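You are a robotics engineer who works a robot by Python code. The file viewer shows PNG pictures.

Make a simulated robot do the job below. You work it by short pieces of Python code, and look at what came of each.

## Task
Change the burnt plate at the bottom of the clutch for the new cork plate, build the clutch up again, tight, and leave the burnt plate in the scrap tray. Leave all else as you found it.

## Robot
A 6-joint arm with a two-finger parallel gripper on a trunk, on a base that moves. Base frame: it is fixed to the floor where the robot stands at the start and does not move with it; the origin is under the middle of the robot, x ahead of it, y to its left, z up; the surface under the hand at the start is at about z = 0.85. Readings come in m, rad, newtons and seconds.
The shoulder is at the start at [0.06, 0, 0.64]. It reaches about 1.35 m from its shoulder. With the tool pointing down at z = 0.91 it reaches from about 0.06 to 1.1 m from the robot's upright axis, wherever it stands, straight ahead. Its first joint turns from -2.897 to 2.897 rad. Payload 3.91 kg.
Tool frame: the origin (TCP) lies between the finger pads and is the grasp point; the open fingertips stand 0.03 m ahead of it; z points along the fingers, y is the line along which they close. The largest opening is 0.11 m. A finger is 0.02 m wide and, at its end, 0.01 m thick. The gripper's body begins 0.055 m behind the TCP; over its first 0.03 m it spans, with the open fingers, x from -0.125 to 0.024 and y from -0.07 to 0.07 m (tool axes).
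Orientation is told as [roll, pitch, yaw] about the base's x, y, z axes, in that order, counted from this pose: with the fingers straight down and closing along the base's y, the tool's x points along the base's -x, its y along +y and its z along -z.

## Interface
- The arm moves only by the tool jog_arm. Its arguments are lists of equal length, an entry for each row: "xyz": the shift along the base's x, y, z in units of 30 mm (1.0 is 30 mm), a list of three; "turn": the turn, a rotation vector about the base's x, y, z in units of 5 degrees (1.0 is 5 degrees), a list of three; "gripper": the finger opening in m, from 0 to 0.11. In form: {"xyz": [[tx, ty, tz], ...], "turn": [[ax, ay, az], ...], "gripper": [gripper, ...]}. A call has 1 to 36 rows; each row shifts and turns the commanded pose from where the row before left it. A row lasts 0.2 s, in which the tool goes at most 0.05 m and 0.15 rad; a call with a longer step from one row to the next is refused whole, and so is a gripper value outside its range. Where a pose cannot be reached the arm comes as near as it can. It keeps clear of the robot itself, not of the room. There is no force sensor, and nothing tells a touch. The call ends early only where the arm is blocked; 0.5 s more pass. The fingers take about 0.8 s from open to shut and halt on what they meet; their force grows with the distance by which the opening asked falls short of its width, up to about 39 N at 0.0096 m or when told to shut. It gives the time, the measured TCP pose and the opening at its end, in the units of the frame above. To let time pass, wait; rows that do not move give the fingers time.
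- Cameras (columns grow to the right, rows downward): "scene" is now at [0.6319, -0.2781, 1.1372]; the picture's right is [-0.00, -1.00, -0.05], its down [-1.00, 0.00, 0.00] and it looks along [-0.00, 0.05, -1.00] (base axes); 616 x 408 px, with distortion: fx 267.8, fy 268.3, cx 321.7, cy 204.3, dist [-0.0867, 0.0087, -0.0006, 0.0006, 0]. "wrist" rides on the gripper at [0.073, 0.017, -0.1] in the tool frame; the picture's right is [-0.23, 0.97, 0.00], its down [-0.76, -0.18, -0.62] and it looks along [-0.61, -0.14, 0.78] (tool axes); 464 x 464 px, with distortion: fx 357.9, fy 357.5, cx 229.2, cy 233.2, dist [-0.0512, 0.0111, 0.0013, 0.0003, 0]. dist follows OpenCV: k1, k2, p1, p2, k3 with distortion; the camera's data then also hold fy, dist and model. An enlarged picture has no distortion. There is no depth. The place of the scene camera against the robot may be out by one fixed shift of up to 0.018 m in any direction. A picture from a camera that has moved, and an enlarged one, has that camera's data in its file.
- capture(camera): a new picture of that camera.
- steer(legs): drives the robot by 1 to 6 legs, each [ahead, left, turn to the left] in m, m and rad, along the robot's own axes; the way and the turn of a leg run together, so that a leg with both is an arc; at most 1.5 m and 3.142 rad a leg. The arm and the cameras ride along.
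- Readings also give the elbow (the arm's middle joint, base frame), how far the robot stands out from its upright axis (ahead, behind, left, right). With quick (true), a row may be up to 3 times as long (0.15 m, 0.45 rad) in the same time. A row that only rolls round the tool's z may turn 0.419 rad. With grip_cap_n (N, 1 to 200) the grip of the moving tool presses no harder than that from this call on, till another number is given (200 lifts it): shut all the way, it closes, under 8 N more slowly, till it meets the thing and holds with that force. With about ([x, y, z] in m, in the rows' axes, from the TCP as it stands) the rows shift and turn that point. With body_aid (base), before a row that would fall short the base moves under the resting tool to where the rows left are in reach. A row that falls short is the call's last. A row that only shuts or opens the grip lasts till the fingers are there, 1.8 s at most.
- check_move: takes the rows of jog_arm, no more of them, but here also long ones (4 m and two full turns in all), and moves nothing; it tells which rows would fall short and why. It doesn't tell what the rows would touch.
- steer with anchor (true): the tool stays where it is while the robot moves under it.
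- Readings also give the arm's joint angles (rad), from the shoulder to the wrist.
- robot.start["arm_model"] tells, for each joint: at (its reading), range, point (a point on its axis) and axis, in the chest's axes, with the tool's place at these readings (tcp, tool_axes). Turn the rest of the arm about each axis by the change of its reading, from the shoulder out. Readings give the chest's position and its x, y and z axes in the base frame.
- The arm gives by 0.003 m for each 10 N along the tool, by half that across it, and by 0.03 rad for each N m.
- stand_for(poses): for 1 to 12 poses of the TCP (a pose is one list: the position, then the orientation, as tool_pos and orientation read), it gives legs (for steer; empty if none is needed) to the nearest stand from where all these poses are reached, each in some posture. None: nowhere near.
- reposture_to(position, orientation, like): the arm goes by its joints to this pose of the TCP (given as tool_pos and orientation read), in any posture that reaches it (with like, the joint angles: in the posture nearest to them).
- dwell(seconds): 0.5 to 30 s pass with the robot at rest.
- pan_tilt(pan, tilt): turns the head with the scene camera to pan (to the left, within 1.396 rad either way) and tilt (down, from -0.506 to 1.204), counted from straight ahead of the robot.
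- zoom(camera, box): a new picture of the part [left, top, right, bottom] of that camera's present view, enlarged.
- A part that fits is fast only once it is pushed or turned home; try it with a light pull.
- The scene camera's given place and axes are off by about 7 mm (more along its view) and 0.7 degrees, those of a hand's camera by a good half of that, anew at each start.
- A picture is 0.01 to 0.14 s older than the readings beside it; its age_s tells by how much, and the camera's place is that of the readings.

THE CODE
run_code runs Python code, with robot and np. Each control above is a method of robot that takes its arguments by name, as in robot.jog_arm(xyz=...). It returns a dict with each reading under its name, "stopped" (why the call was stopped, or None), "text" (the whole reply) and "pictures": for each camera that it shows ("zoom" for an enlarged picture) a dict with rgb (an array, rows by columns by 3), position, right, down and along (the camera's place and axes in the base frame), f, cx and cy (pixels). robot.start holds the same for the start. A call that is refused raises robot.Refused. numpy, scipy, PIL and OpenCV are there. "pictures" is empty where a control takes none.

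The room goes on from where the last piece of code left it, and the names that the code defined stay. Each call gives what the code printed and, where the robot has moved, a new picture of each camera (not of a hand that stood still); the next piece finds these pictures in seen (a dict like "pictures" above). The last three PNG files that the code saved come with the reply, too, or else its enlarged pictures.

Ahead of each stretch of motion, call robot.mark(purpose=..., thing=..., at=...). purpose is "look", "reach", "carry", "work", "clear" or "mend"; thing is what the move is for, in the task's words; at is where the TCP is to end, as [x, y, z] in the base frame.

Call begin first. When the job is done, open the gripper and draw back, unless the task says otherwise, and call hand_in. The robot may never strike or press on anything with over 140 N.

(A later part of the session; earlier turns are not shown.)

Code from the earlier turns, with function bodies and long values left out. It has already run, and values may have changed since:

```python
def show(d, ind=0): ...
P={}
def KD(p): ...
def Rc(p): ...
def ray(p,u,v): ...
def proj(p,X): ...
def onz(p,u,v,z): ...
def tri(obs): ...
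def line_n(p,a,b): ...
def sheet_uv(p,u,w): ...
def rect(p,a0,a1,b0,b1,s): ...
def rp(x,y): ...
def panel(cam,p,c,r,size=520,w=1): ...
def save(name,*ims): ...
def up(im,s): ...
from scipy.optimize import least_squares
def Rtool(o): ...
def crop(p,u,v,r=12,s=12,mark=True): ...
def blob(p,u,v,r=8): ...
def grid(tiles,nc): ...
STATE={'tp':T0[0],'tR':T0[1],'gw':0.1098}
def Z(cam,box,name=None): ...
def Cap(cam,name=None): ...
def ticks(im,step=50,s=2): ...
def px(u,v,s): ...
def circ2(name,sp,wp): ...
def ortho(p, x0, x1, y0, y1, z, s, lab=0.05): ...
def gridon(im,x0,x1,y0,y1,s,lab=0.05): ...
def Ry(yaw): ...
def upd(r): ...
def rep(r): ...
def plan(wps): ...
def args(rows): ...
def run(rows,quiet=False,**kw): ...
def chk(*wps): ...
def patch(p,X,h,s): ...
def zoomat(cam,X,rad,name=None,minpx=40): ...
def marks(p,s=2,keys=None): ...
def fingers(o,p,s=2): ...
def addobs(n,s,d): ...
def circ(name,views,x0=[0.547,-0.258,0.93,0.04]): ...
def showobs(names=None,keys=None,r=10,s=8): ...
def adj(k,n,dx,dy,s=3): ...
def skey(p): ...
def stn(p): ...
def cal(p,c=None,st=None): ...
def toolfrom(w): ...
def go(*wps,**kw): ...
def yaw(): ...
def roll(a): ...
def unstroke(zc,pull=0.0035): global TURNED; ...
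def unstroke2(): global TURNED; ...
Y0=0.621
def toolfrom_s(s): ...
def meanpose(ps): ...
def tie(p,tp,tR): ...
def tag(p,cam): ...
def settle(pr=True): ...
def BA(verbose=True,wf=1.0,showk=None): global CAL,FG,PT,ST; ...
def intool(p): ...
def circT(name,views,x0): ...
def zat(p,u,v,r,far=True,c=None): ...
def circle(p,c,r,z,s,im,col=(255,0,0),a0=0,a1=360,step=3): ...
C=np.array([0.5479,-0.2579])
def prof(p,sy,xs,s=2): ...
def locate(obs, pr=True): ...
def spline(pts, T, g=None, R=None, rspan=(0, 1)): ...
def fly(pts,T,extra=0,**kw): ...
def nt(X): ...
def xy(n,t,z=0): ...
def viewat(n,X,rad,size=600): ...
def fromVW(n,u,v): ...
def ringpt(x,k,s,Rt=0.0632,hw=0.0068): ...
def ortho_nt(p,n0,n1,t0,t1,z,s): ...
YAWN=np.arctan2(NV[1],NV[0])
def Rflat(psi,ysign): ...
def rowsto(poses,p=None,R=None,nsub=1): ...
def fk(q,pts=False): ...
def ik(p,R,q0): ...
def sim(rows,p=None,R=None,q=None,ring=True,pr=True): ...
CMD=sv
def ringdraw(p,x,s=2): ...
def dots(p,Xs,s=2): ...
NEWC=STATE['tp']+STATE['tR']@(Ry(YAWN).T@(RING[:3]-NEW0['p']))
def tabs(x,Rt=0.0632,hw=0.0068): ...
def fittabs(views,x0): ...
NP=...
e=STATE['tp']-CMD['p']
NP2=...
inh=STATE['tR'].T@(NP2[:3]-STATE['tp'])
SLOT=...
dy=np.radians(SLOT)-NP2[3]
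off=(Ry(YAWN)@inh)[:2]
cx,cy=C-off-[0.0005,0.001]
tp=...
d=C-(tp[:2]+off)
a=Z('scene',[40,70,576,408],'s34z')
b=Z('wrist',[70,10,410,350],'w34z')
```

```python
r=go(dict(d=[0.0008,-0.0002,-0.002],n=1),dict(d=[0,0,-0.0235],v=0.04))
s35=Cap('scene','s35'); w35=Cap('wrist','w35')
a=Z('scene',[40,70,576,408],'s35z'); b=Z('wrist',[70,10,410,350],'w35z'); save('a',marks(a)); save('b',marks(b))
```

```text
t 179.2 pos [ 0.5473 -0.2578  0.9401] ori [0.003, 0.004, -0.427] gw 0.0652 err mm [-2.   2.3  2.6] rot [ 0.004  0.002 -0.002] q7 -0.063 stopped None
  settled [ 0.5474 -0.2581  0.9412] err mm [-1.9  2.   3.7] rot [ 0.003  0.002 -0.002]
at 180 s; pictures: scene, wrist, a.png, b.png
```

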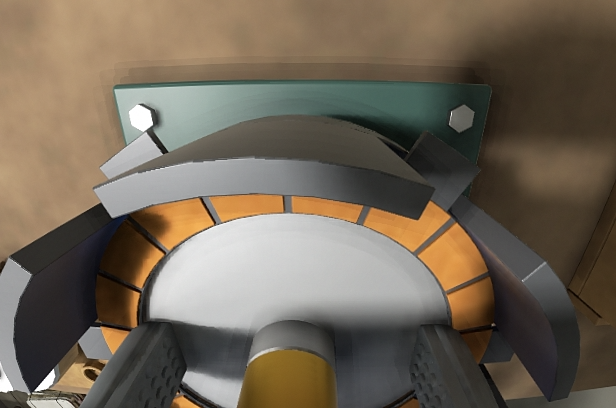

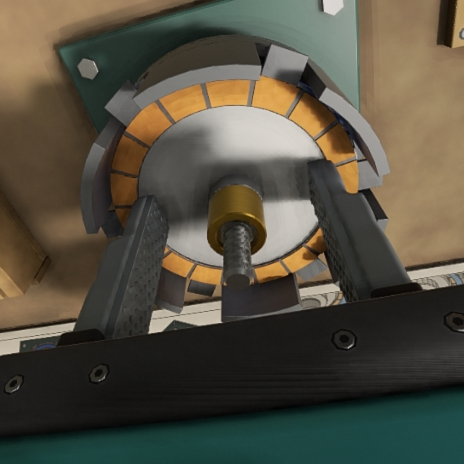

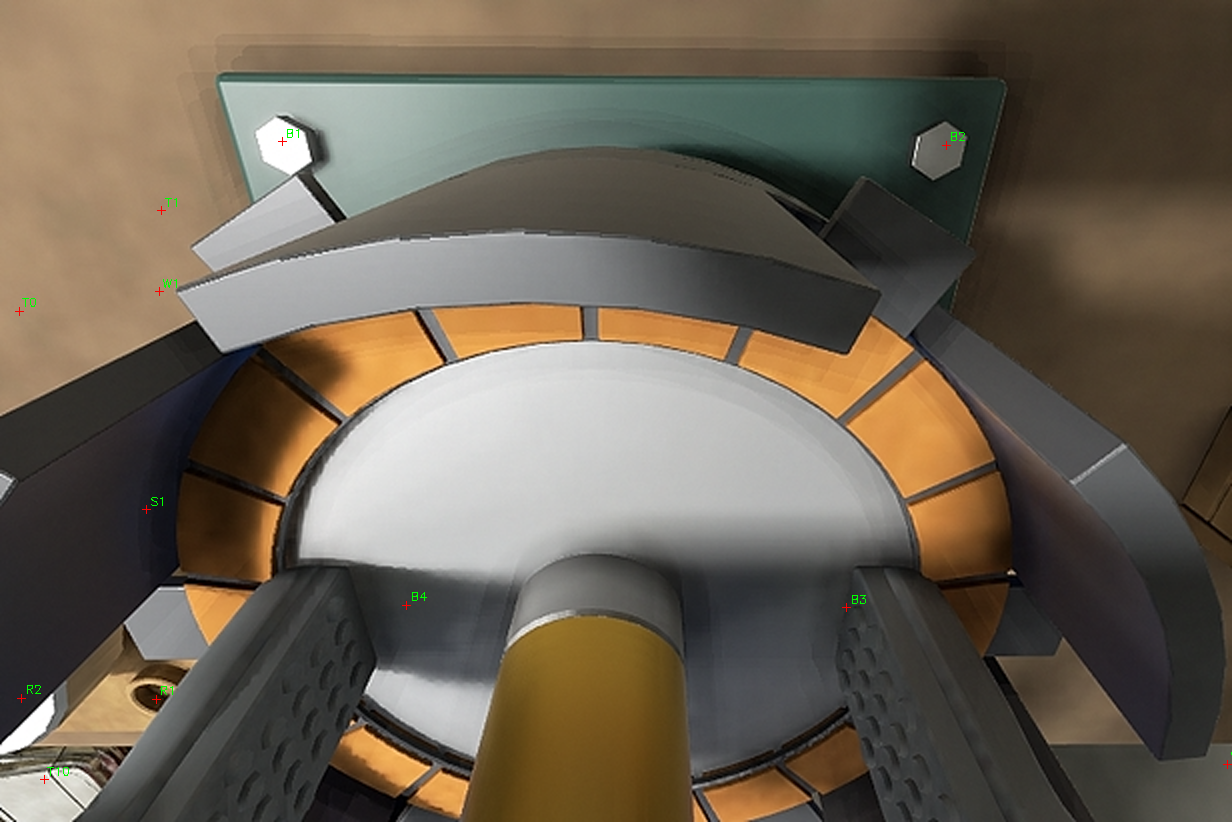

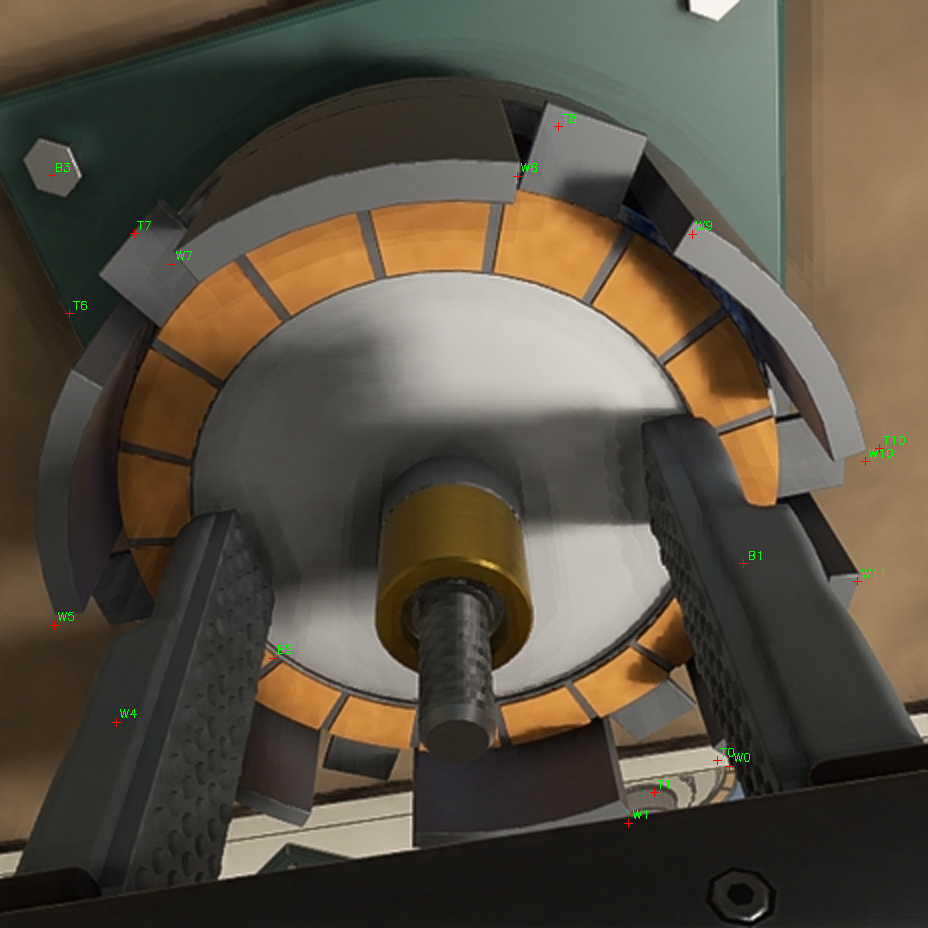

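```python
r=go(dict(d=[0,0,-0.0018],n=1))
robot.mark(purpose='clear', thing='new cork plate', at=[C[0],C[1],1.0])
r=go(dict(g=0.047,d=[0,0,0.001],n=2),dict(d=[-0.001,0.001,0.06],v=0.1))
s36=Cap('scene','s36'); w36=Cap('wrist','w36')
a=Z('scene',[130,70,470,375],'s36z'); b=Z('wrist',[110,5,360,255],'w36z'); save('a',marks(a))
robot.mark(purpose='reach', thing='plates', at=[0.6894,-0.0579,0.88])
r=fly([[0.556,-0.243,1.018],[0.62,-0.155,1.01],[0.678,-0.075,0.965],[0.689,-0.0595,0.93],[0.689,-0.0595,0.908]],3.2,R=Ry(Y0),rspan=(0.05,0.9))
s37=Cap('scene','s37'); w37=Cap('wrist','w37')
a=Z('scene',[60,60,556,408],'s37z'); b=Z('wrist',[80,10,390,320],'w37z'); save('b',up(a['rgb'],2)); save('c',up(b['rgb'],2))
```

```text
t 182.0 pos [ 0.5473 -0.2578  0.9399] ori [0.001, 0.002, -0.427] gw 0.0652 err mm [-2.   2.3  4.2] rot [ 0.002  0.001 -0.002] q7 -0.061 stopped None
  settled [ 0.5475 -0.2581  0.9411] err mm [-1.7  2.   5.4] rot [ 0.     0.002 -0.002]
t 184.6 pos [ 0.5467 -0.2575  0.9983] ori [-0.001, -0.003, -0.427] gw 0.0478 err mm [-1.6  1.6  1.6] rot [-0.002 -0.002 -0.002] q7 -0.059 stopped None
  settled [ 0.5469 -0.2571  0.9986] err mm [-1.3  2.   1.9] rot [-0.002 -0.002 -0.002]
max step 0.0304 0.115
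t 188.9 pos [ 0.6891 -0.0558  0.9103] ori [-0.002, 0.002, 0.621] gw 0.0478 err mm [0.1 3.7 2.3] rot [-0.003  0.     0.   ] q7 -0.709 stopped None
  settled [ 0.6883 -0.0564  0.9109] err mm [-0.7  3.1  2.9] rot [-0.003  0.    -0.   ]
at 189 s; pictures: scene, wrist, a.png, b.png, c.png
```

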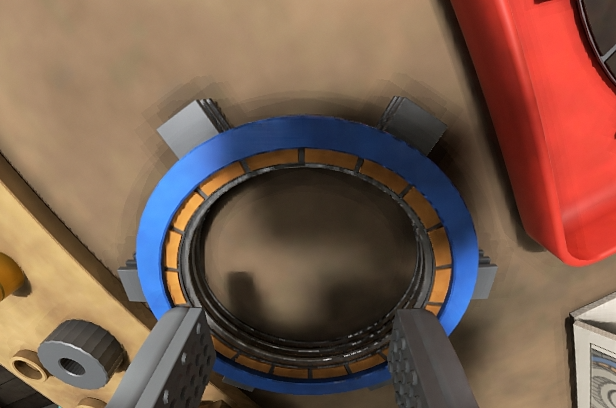

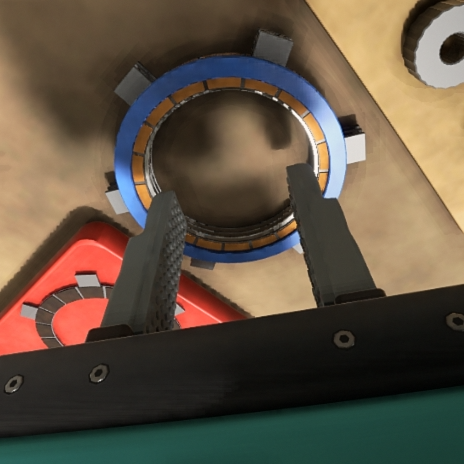

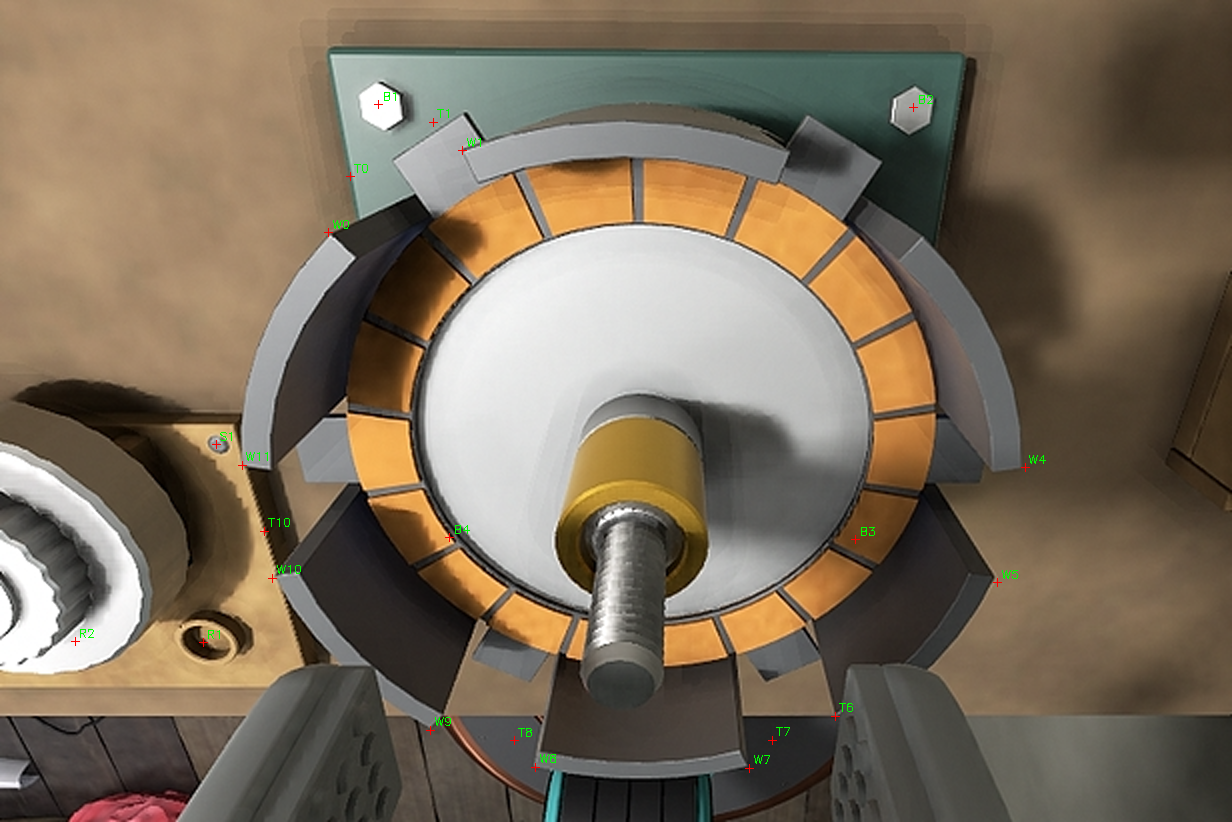

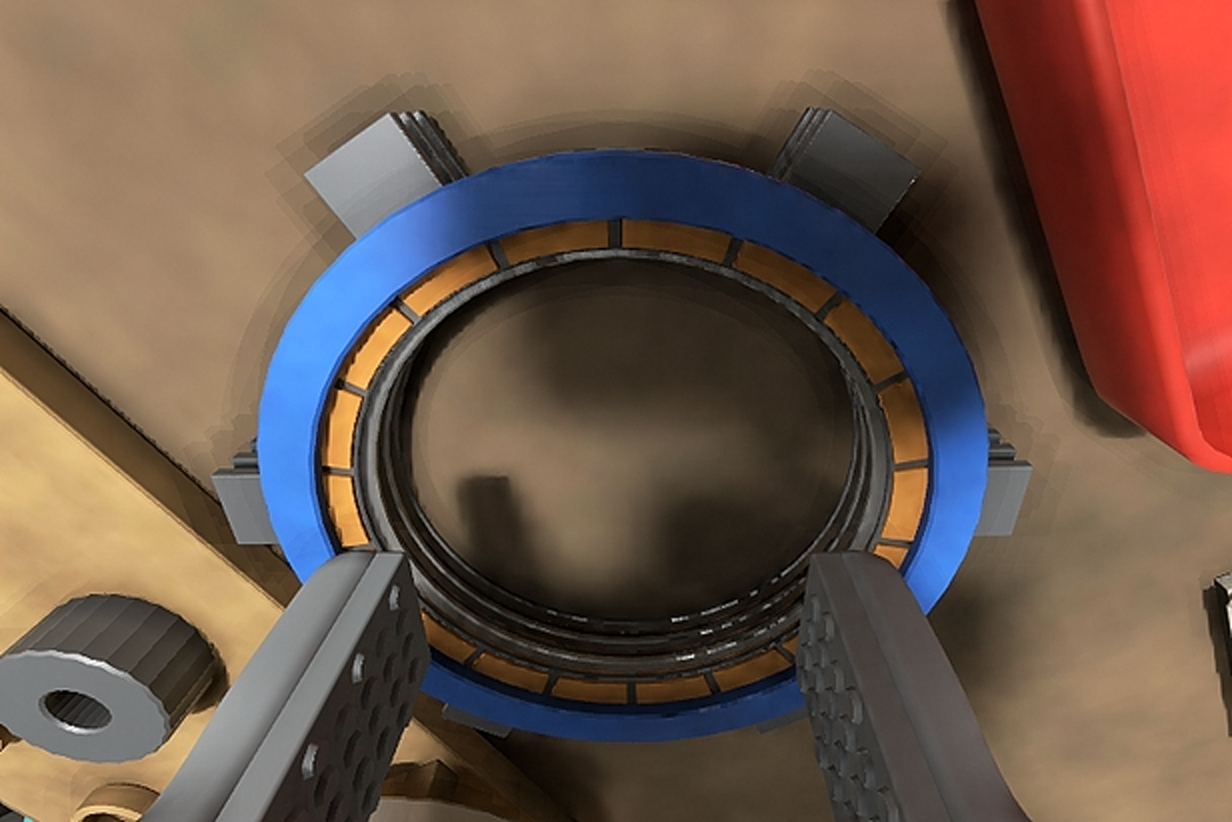

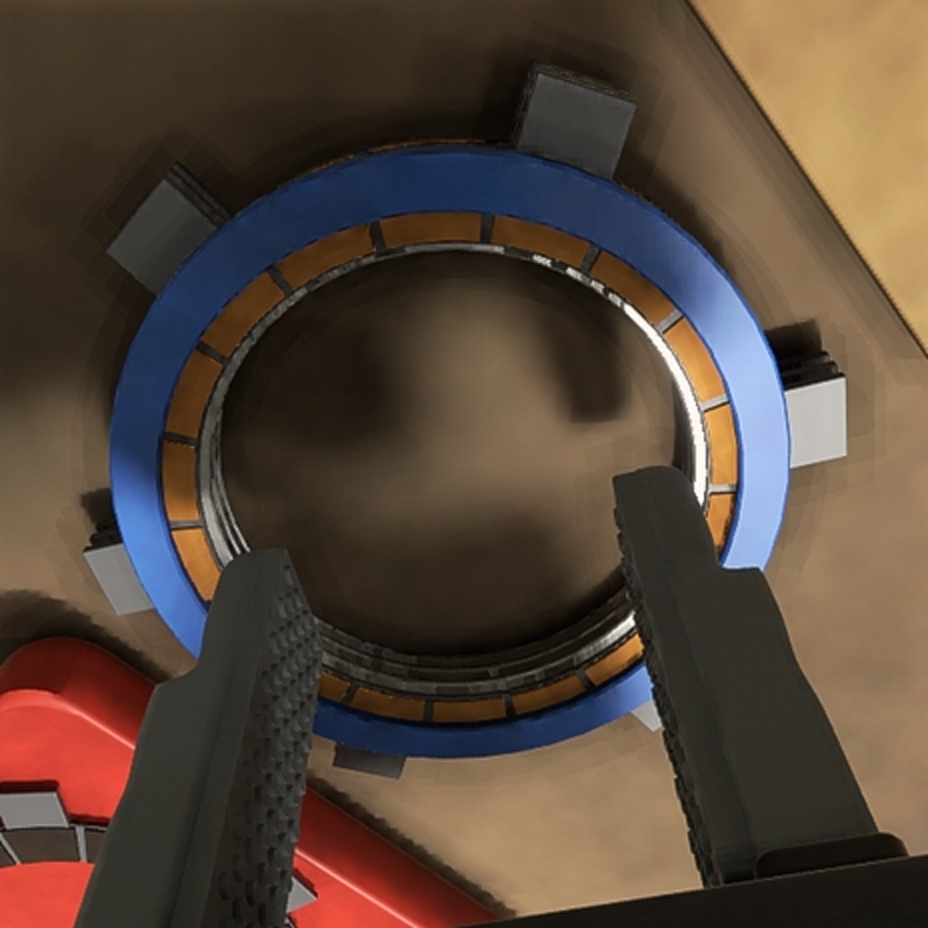

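```python
PP=fittabs([('s37z',2,[(303,176),(389,115),(834,111),(921,174),(213,477),(237,544),(1032,467),(1012,534)]),('w37z',2,[(535,72),(636,105),(165,179),(107,250),(845,378),(846,454),(84,550),(115,614)])],[0.6894,-0.0579,0.8625,np.radians(6)])
e=STATE['tp']-CMD['p']
r=go(dict(p=[PP[0]-e[0],PP[1]-e[1]+0.0005,0.875],v=0.07,ease=True),dict(g=0.07),grip_cap_n=25)
PACK1=dict(p=STATE['tp'].copy(),cmd=CMD['p'].copy())
robot.mark(purpose='carry', thing='plates', at=[C[0],C[1],0.944])
r=go(dict(d=[0,0,0.013],n=4))
s38=Cap('scene','s38'); w38=Cap('wrist','w38')
a=Z('scene',[0,60,616,408],'s38z'); b=Z('wrist',[60,20,410,370],'w38z'); save('a',up(a['rgb'],2)); save('b',up(b['rgb'],2))
c=Z('wrist',[170,230,330,330]); d=Z('scene',[190,340,410,408]); save('c',c['rgb'],d['rgb'])
```

```text
plate [ 0.6888 -0.0573  0.862   0.1119  0.0636] deg 6.41 res 1.7
t 194.8 pos [ 0.6899 -0.058   0.8804] ori [-0.002, 0.002, 0.619] gw 0.0604 err mm [0.4 1.9 5.4] rot [-0.003  0.    -0.002] q7 -0.71 stopped None
  settled [ 0.6901 -0.0581  0.8807] err mm [0.6 1.8 5.7] rot [-0.003  0.001 -0.002]
t 196.2 pos [ 0.6899 -0.0571  0.8891] ori [-0.001, 0.004, 0.619] gw 0.0604 err mm [0.4 2.8 1.1] rot [-0.003  0.003 -0.002] q7 -0.71 stopped None
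  settled [ 0.6891 -0.0581  0.8899] err mm [-0.4  1.9  1.9] rot [-0.003  0.002 -0.001]
at 198 s; pictures: scene, wrist, a.png, b.png, c.png
```

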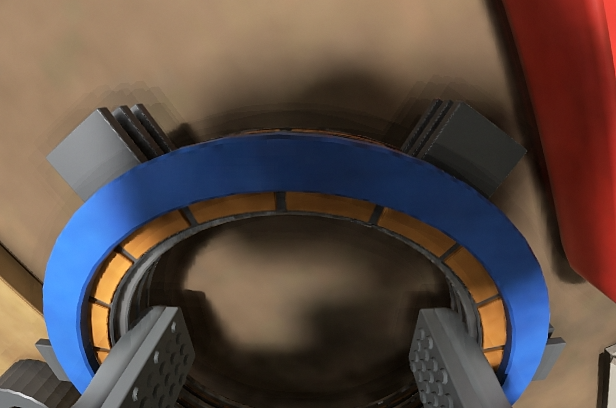

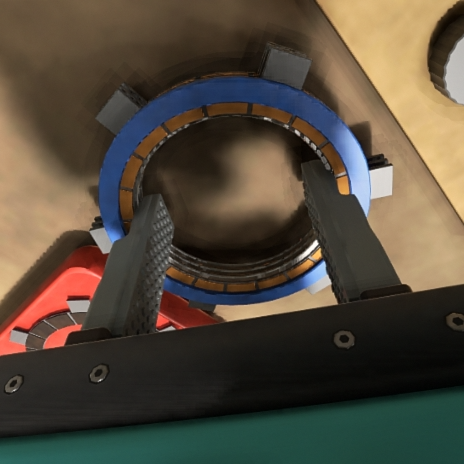

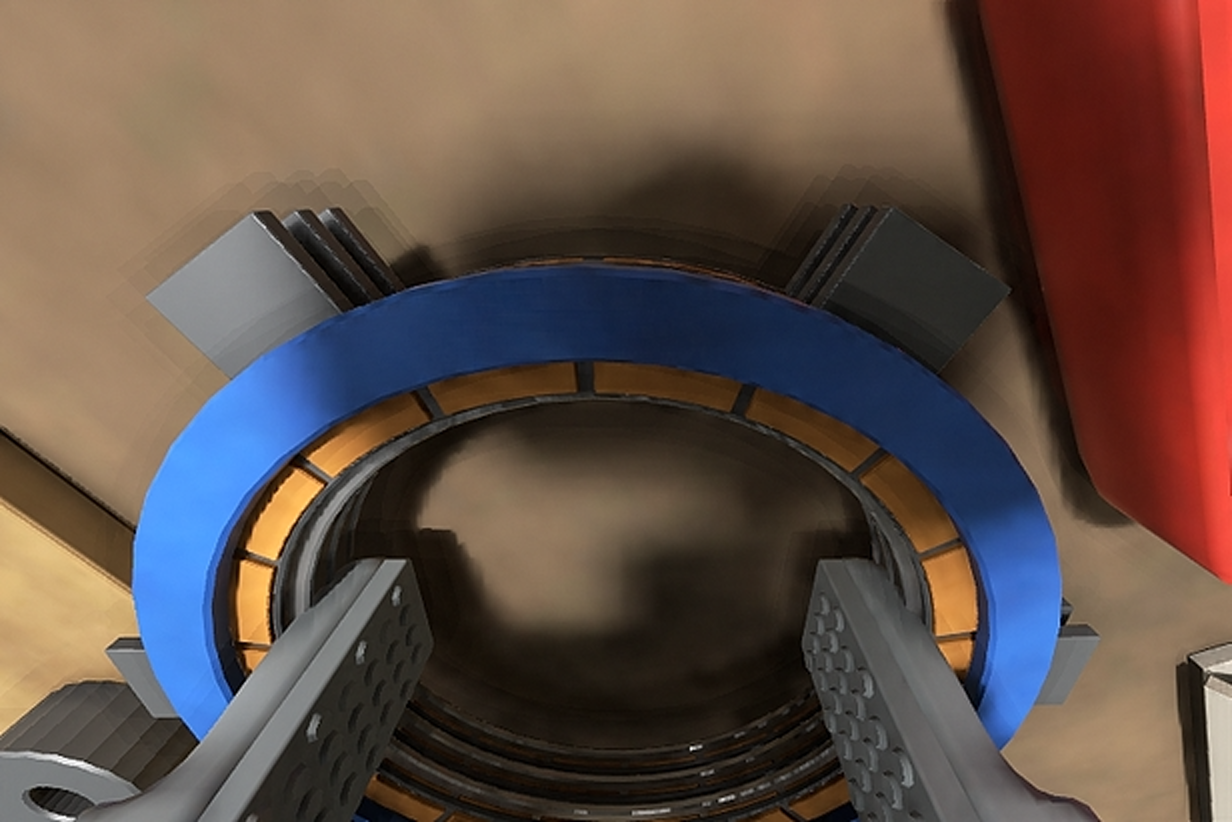

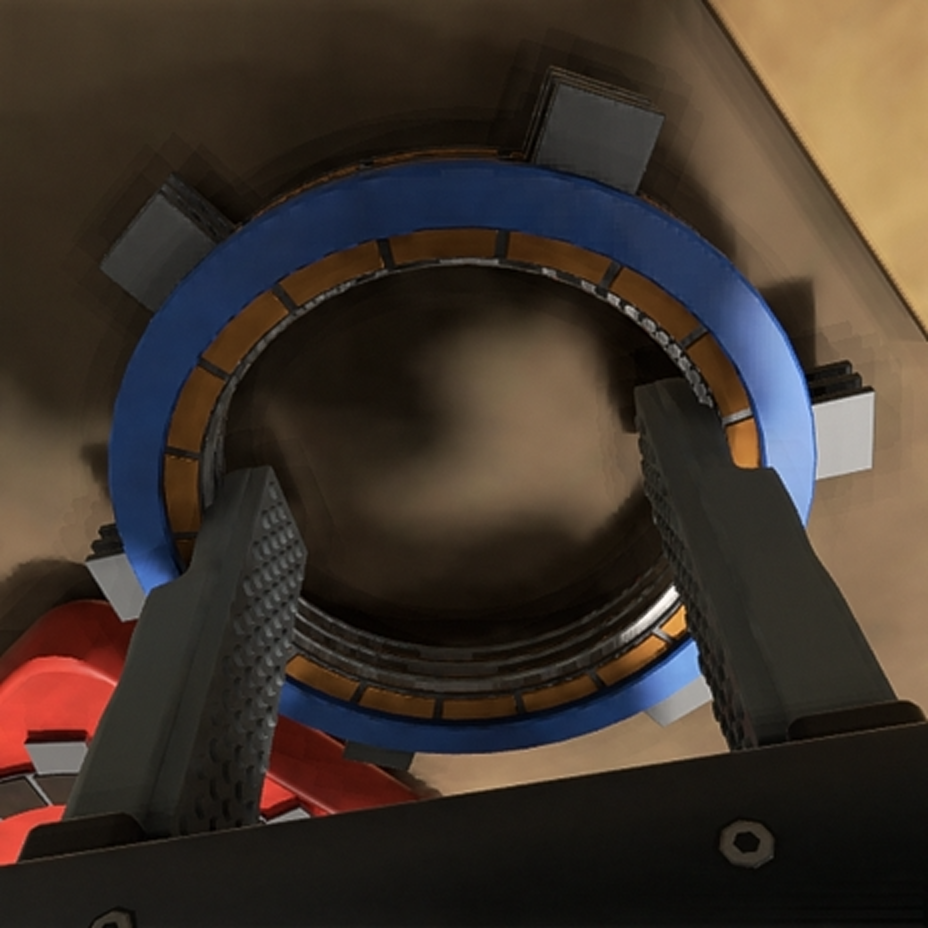

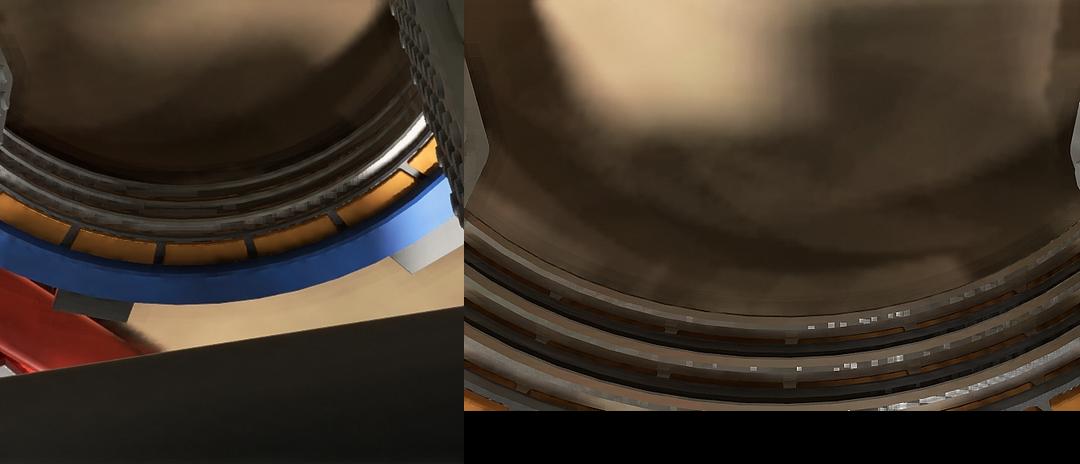

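```python
PP2=fittabs([('s38z',2,[(145,297),(253,213),(892,208),(1011,291),(106,650),(153,718),(1099,636),(1061,703)]),('w38z',2,[(554,82),(663,115),(159,193),(100,265),(874,393),(872,470),(87,560),(121,621),(661,726)])],[0.689,-0.058,0.872,np.radians(6.4)])
tp,tR=STATE['tp'],STATE['tR']; print('top cork off',PP2[:3]-tp)
bl=circ('blue out',[('s38z',2,[(133,580),(590,267),(1061,580),(260,360),(930,365)]),('w38z',2,[(110,460),(460,160),(816,450),(450,753),(230,240),(700,232)])],[0.689,-0.058,0.877,0.0545]); print(bl[:3]-tp)
st=circ('steel in',[('s38z',2,[(590,402),(400,448),(790,452)]),('w38z',2,[(460,266),(300,322),(620,310),(460,681),(330,648),(600,640)])],[0.689,-0.058,0.87,0.040]); print(st[:3]-tp)
off=(PP2[:2]-tp[:2]+bl[:2]-tp[:2])/2; dy=np.radians(SLOT+0.2)-PP2[3]; print(off,dy)
cx,cy=C-off-[0.0008,0.0015]; c0=CMD['p'].copy()
r=fly([[c0[0],c0[1],0.92],[0.678,-0.078,0.97],[0.62,-0.155,1.012],[0.558,-0.243,1.02],[cx,cy,1.0],[cx,cy,0.967]],5.2,R=np.array([0,0,dy]))
s39=Cap('scene','s39'); w39=Cap('wrist','w39')
a=Z('scene',[0,0,616,408],'s39z'); b=Z('wrist',[60,0,410,350],'w39z'); save('a',marks(a)); save('b',marks(b))
```

```text
plate [ 0.6891 -0.0576  0.8717  0.1121  0.0636] deg 6.42 res 3.2
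top cork off [ 0.      0.0005 -0.0182]
blue out [ 0.6891 -0.0579  0.8746  0.0548] 0.0003
[-0.      0.0001 -0.0153]
steel in [ 0.6892 -0.0575  0.8689  0.0399] 0.0008
[ 0.0001  0.0005 -0.021 ]
[-0.      0.0003] -0.01148129340532307
max step 0.0226 0.001
t 205.4 pos [ 0.5467 -0.2586  0.9682] ori [0.001, 0.001, 0.613] gw 0.0604 err mm [-0.4  1.1  1.2] rot [0.    0.001 0.003] q7 -1.101 stopped None
  settled [ 0.5462 -0.2591  0.9685] err mm [-0.9  0.6  1.5] rot [-0.     0.002  0.003]
at 206 s; pictures: scene, wrist, a.png, b.png
```

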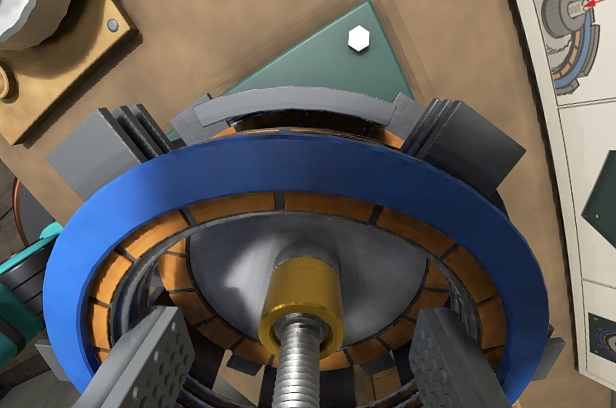

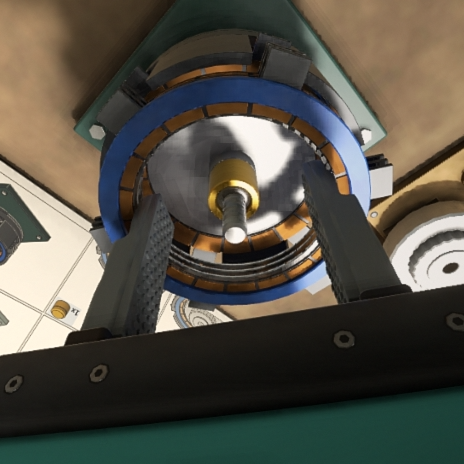

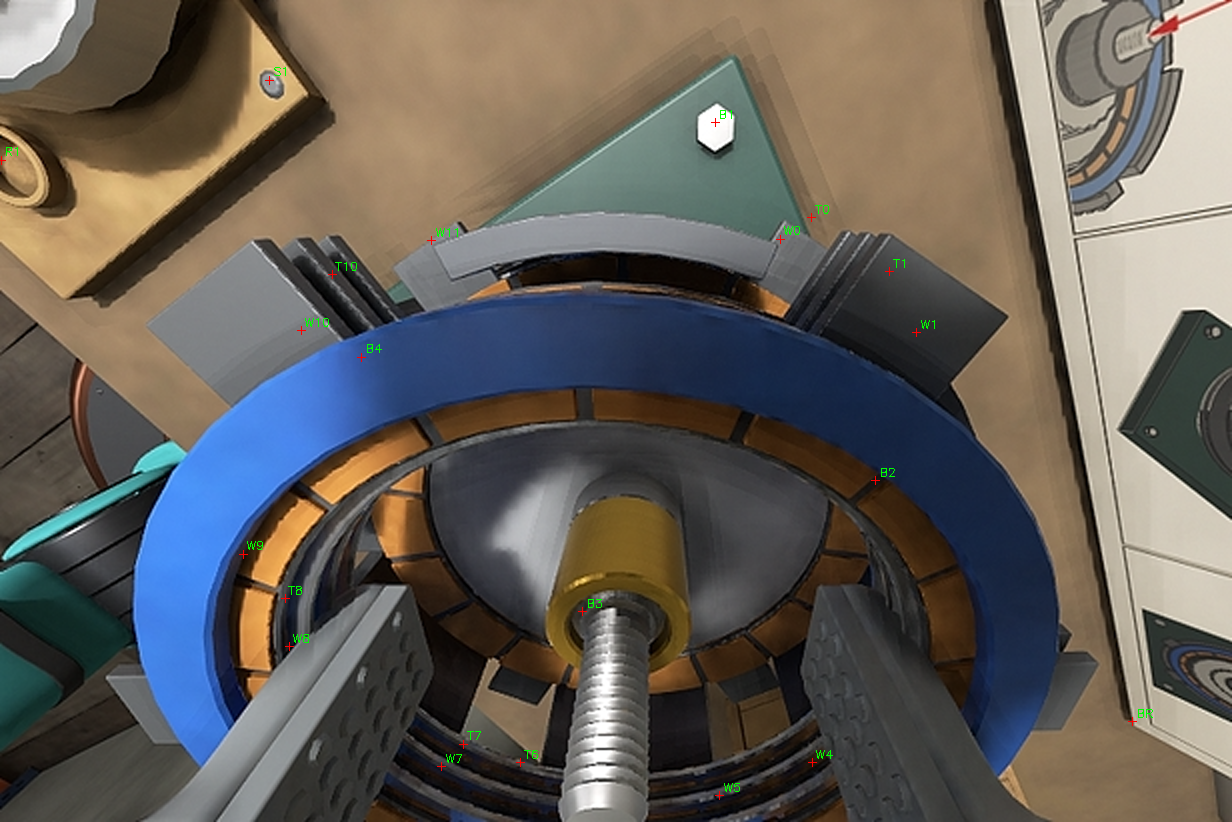

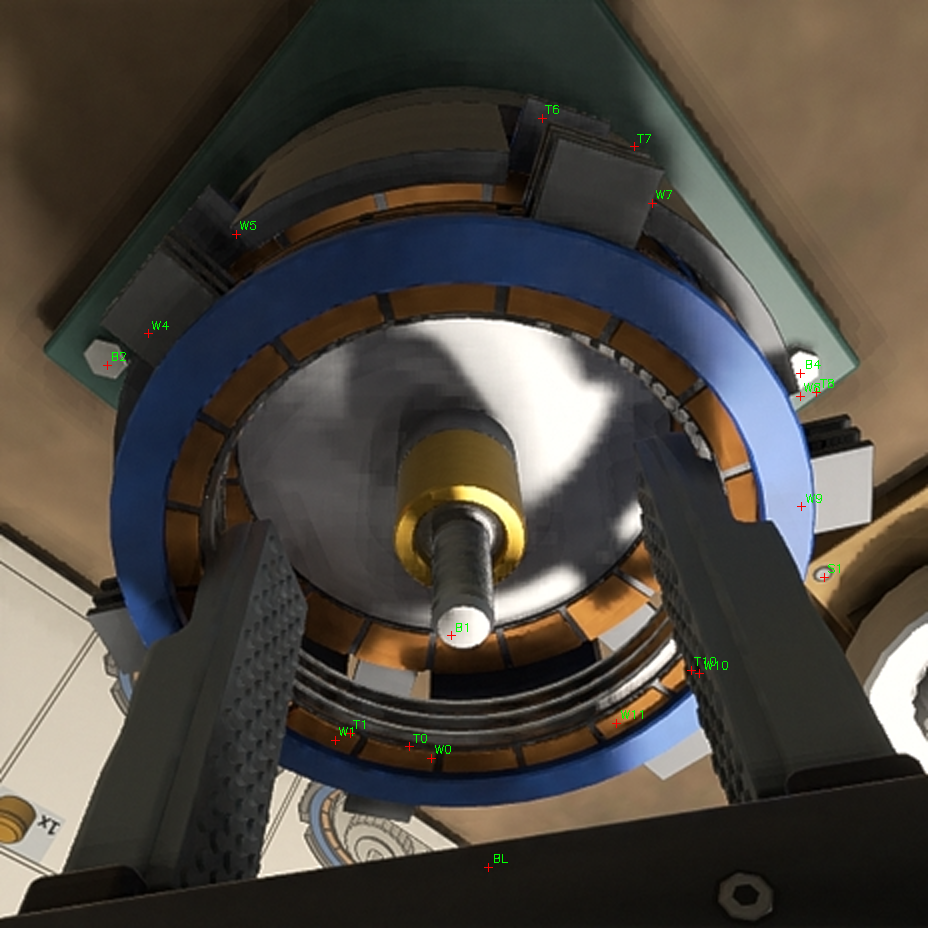

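```python
tp=locate([('s39z',2,dict(B1=(716,127),S1=(272,83),W11=(433,246),W0=(781,245))),('w39z',2,dict(B2=(104,358),B4=(803,368),S1=(823,574),W5=(235,228),W8=(801,391)))])
bt=circ('bush top',[('s39z',2,[(546,625),(618,577),(690,625)]),('w39z',2,[(394,535),(460,487),(526,533)])],[0.548,-0.258,0.94,0.012])
d=(C+bt[:2])/2-(tp[:2]+off); print(d)
r=go(dict(d=[d[0]+0.0004*np.sign(d[0]),d[1]+0.0003*np.sign(d[1]),-0.002],n=2),dict(n=1,d=[0,0,-0.0005]))
s40=Cap('scene','s40'); w40=Cap('wrist','w40')
a=Z('scene',[0,0,616,408],'s40z'); b=Z('wrist',[60,0,410,350],'w40z'); save('a',marks(a)); save('b',marks(b))
```

```text
located [ 0.5468 -0.2587  0.9685] corr [ 0.0006  0.0003  0.      0.0014 -0.0006  0.0021] res [-0.9 -0.6 -0.5  0.4  0.5  0.3 -1.4  0.8  0.8  2.  -2.4  1.3 -0.2  0.4 -0.3  0.2 -0.7  0.7]
bush top [ 0.5485 -0.258   0.9404  0.0113] 0.0002
[0.0014 0.0005]
t 208.5 pos [ 0.5484 -0.2581  0.9677] ori [0.001, 0.001, 0.613] gw 0.0604 err mm [-0.5  0.8  3.2] rot [0.    0.001 0.003] q7 -1.1 stopped None
  settled [ 0.5478 -0.2583  0.9666] err mm [-1.   0.6  2.1] rot [0.    0.001 0.004]
at 209 s; pictures: scene, wrist, a.png, b.png
```

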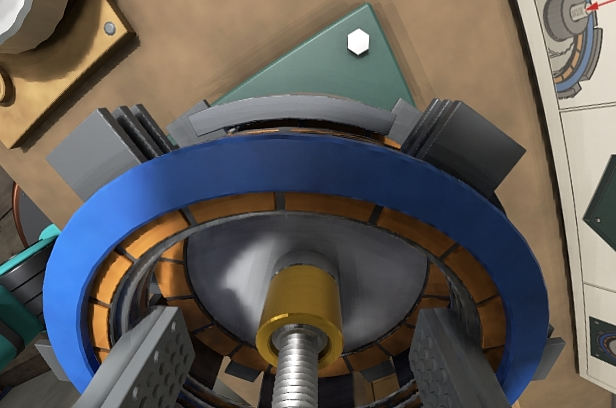

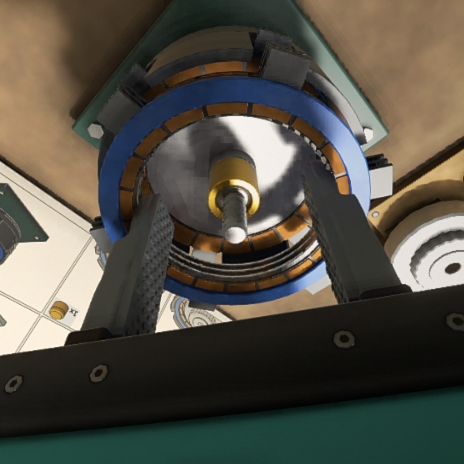

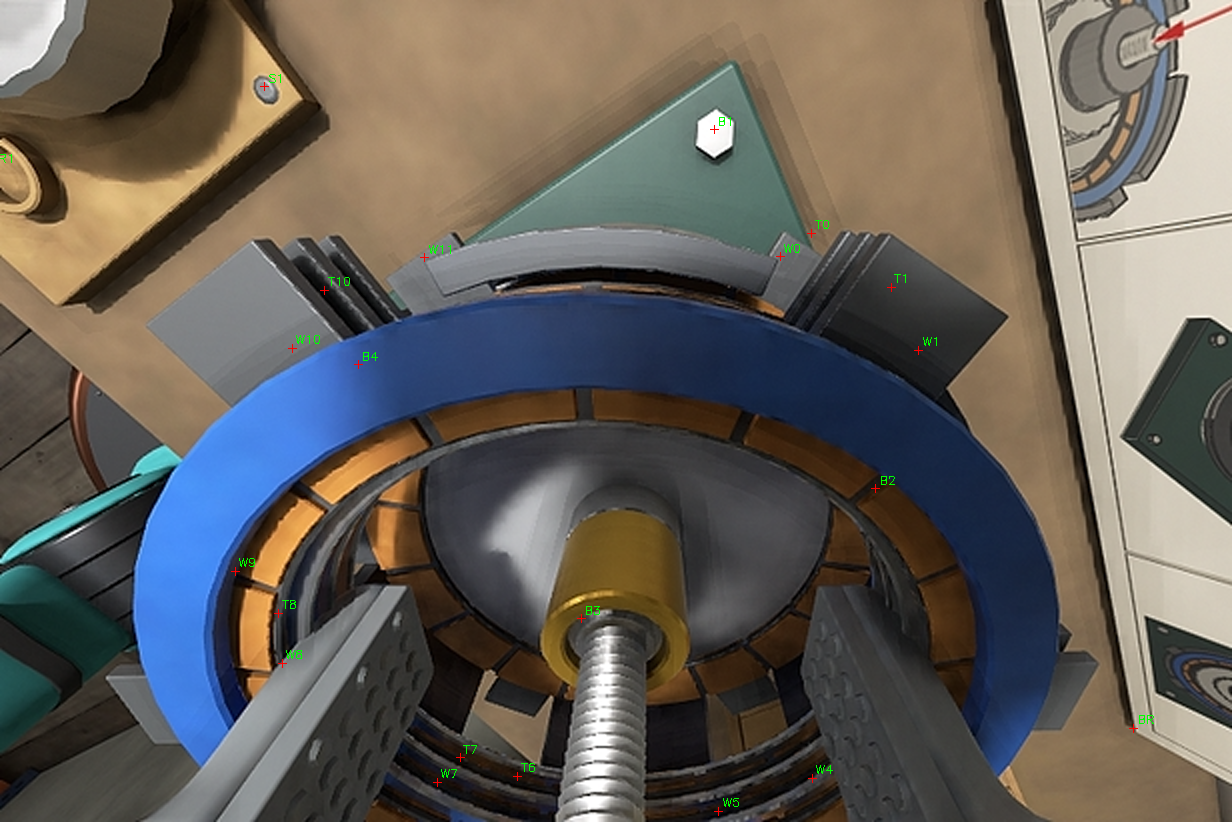

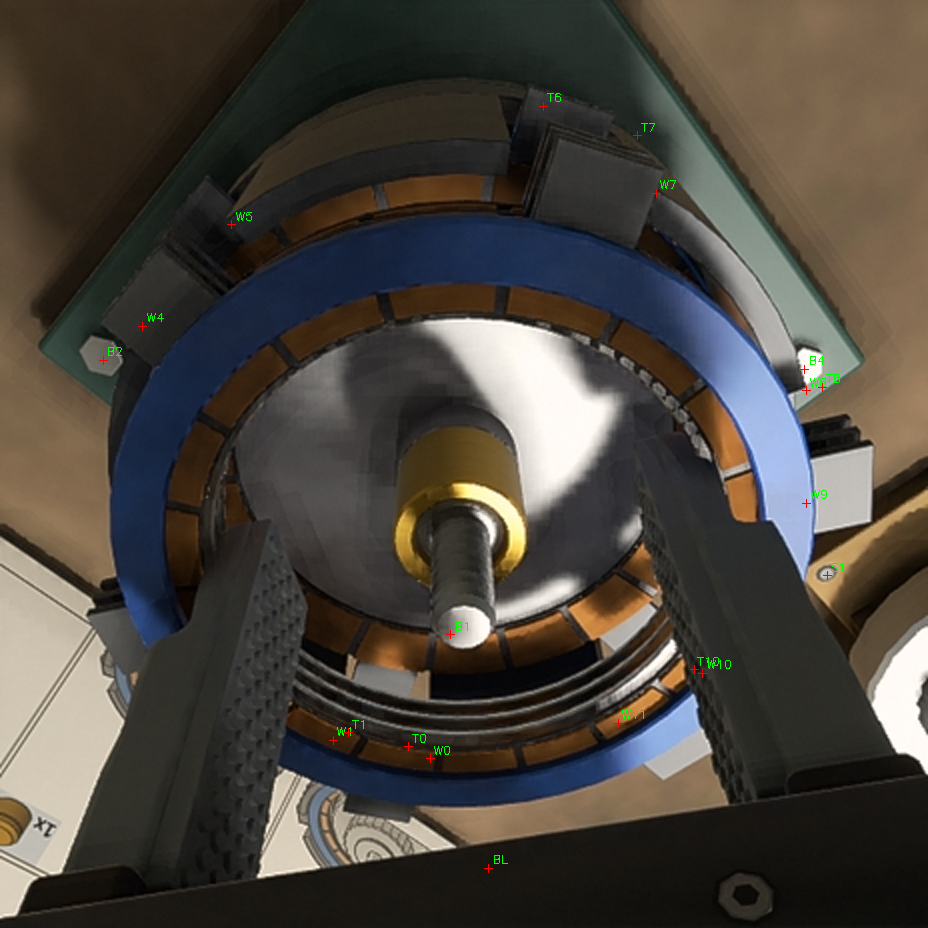

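```python
r=go(dict(d=[0,0,-0.024],v=0.025))
s41=Cap('scene','s41'); w41=Cap('wrist','w41')
a=Z('scene',[0,0,616,408],'s41z'); b=Z('wrist',[60,0,410,350],'w41z'); save('a',marks(a)); save('b',marks(b))
```

```text
t 212.3 pos [ 0.5483 -0.2578  0.944 ] ori [-0.001, 0.003, 0.613] gw 0.0604 err mm [-0.6  1.1  3.5] rot [-0.003  0.002  0.003] q7 -1.1 stopped None
  settled [ 0.5476 -0.2589  0.944 ] err mm [-1.3  0.1  3.5] rot [-0.002  0.001  0.003]
at 213 s; pictures: scene, wrist, a.png, b.png
```

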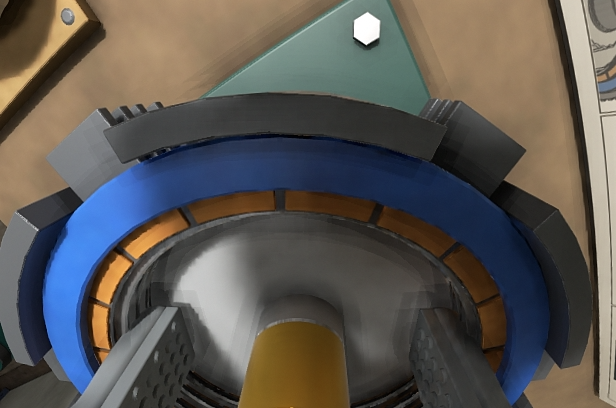

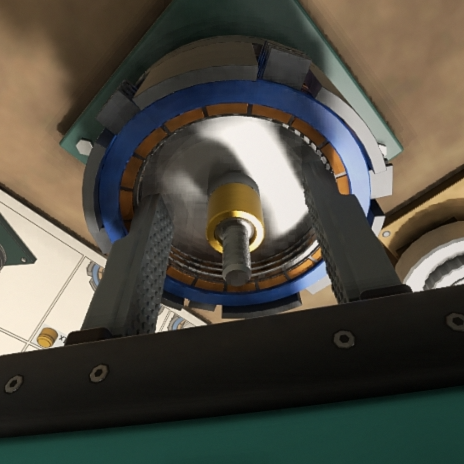

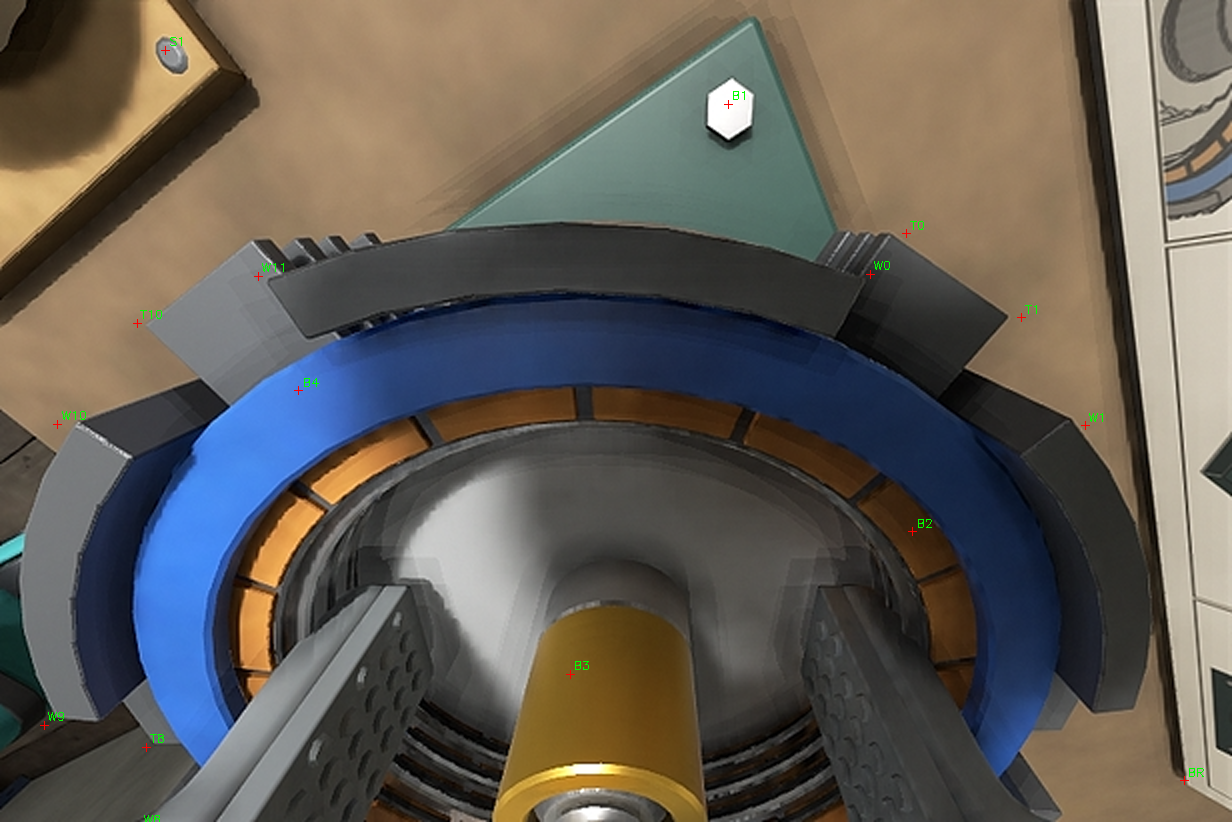

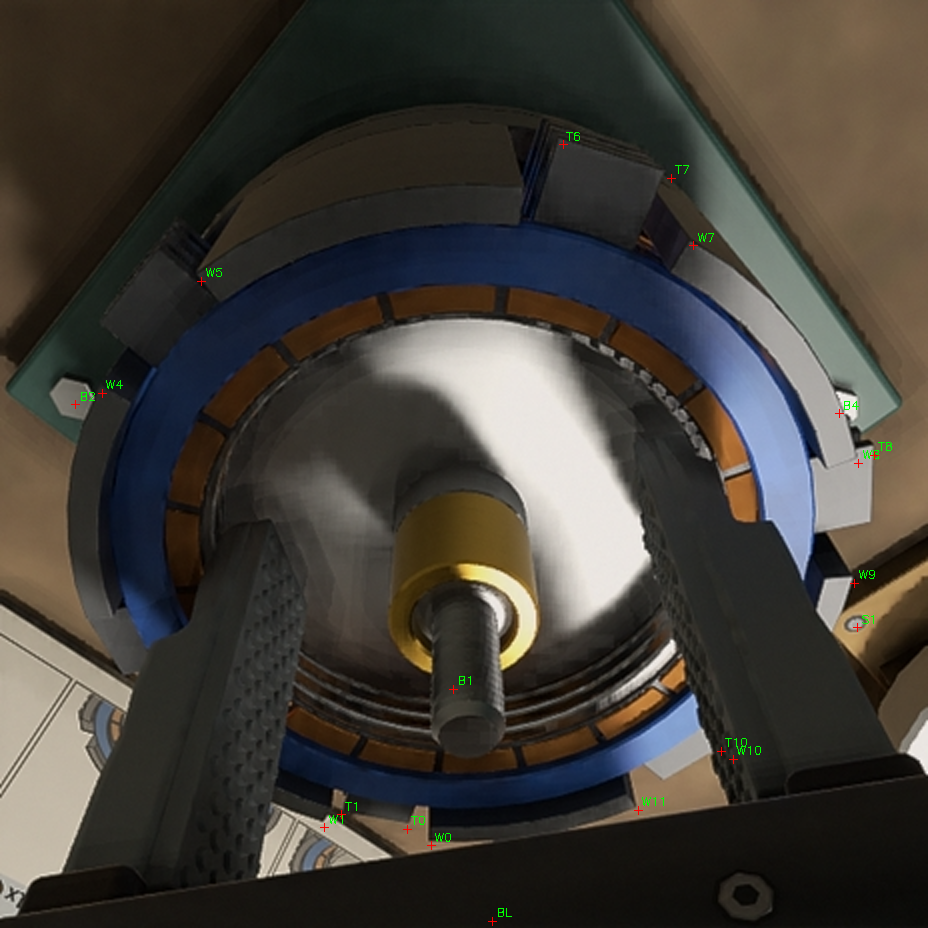

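```python
r=go(dict(d=[0,0,-0.0012],n=1),quiet=True)
robot.mark(purpose='clear', thing='plates', at=[C[0],C[1],1.0])
r=go(dict(g=0.055,d=[0,0,0.0005],n=2),dict(g=0.047,n=1),dict(d=[0,0,0.062],v=0.1),grip_cap_n=15)
s42=Cap('scene','s42'); w42=Cap('wrist','w42')
a=Z('scene',[130,70,470,375],'s42z'); b=Z('wrist',[110,5,360,255],'w42z'); save('a',marks(a)); save('b',marks(b))
c=Z('scene',[230,190,390,330]); save('c',up(c['rgb'],2))
```

```text
t 217.8 pos [ 0.5479 -0.256   1.0045] ori [0.003, 0.003, 0.613] gw 0.0471 err mm [-1.   2.9  2.7] rot [0.001 0.004 0.003] q7 -1.096 stopped None
  settled [ 0.5485 -0.2568  1.005 ] err mm [-0.4  2.1  3.2] rot [0.001 0.003 0.003]
at 218 s; pictures: scene, wrist, a.png, b.png, c.png
```

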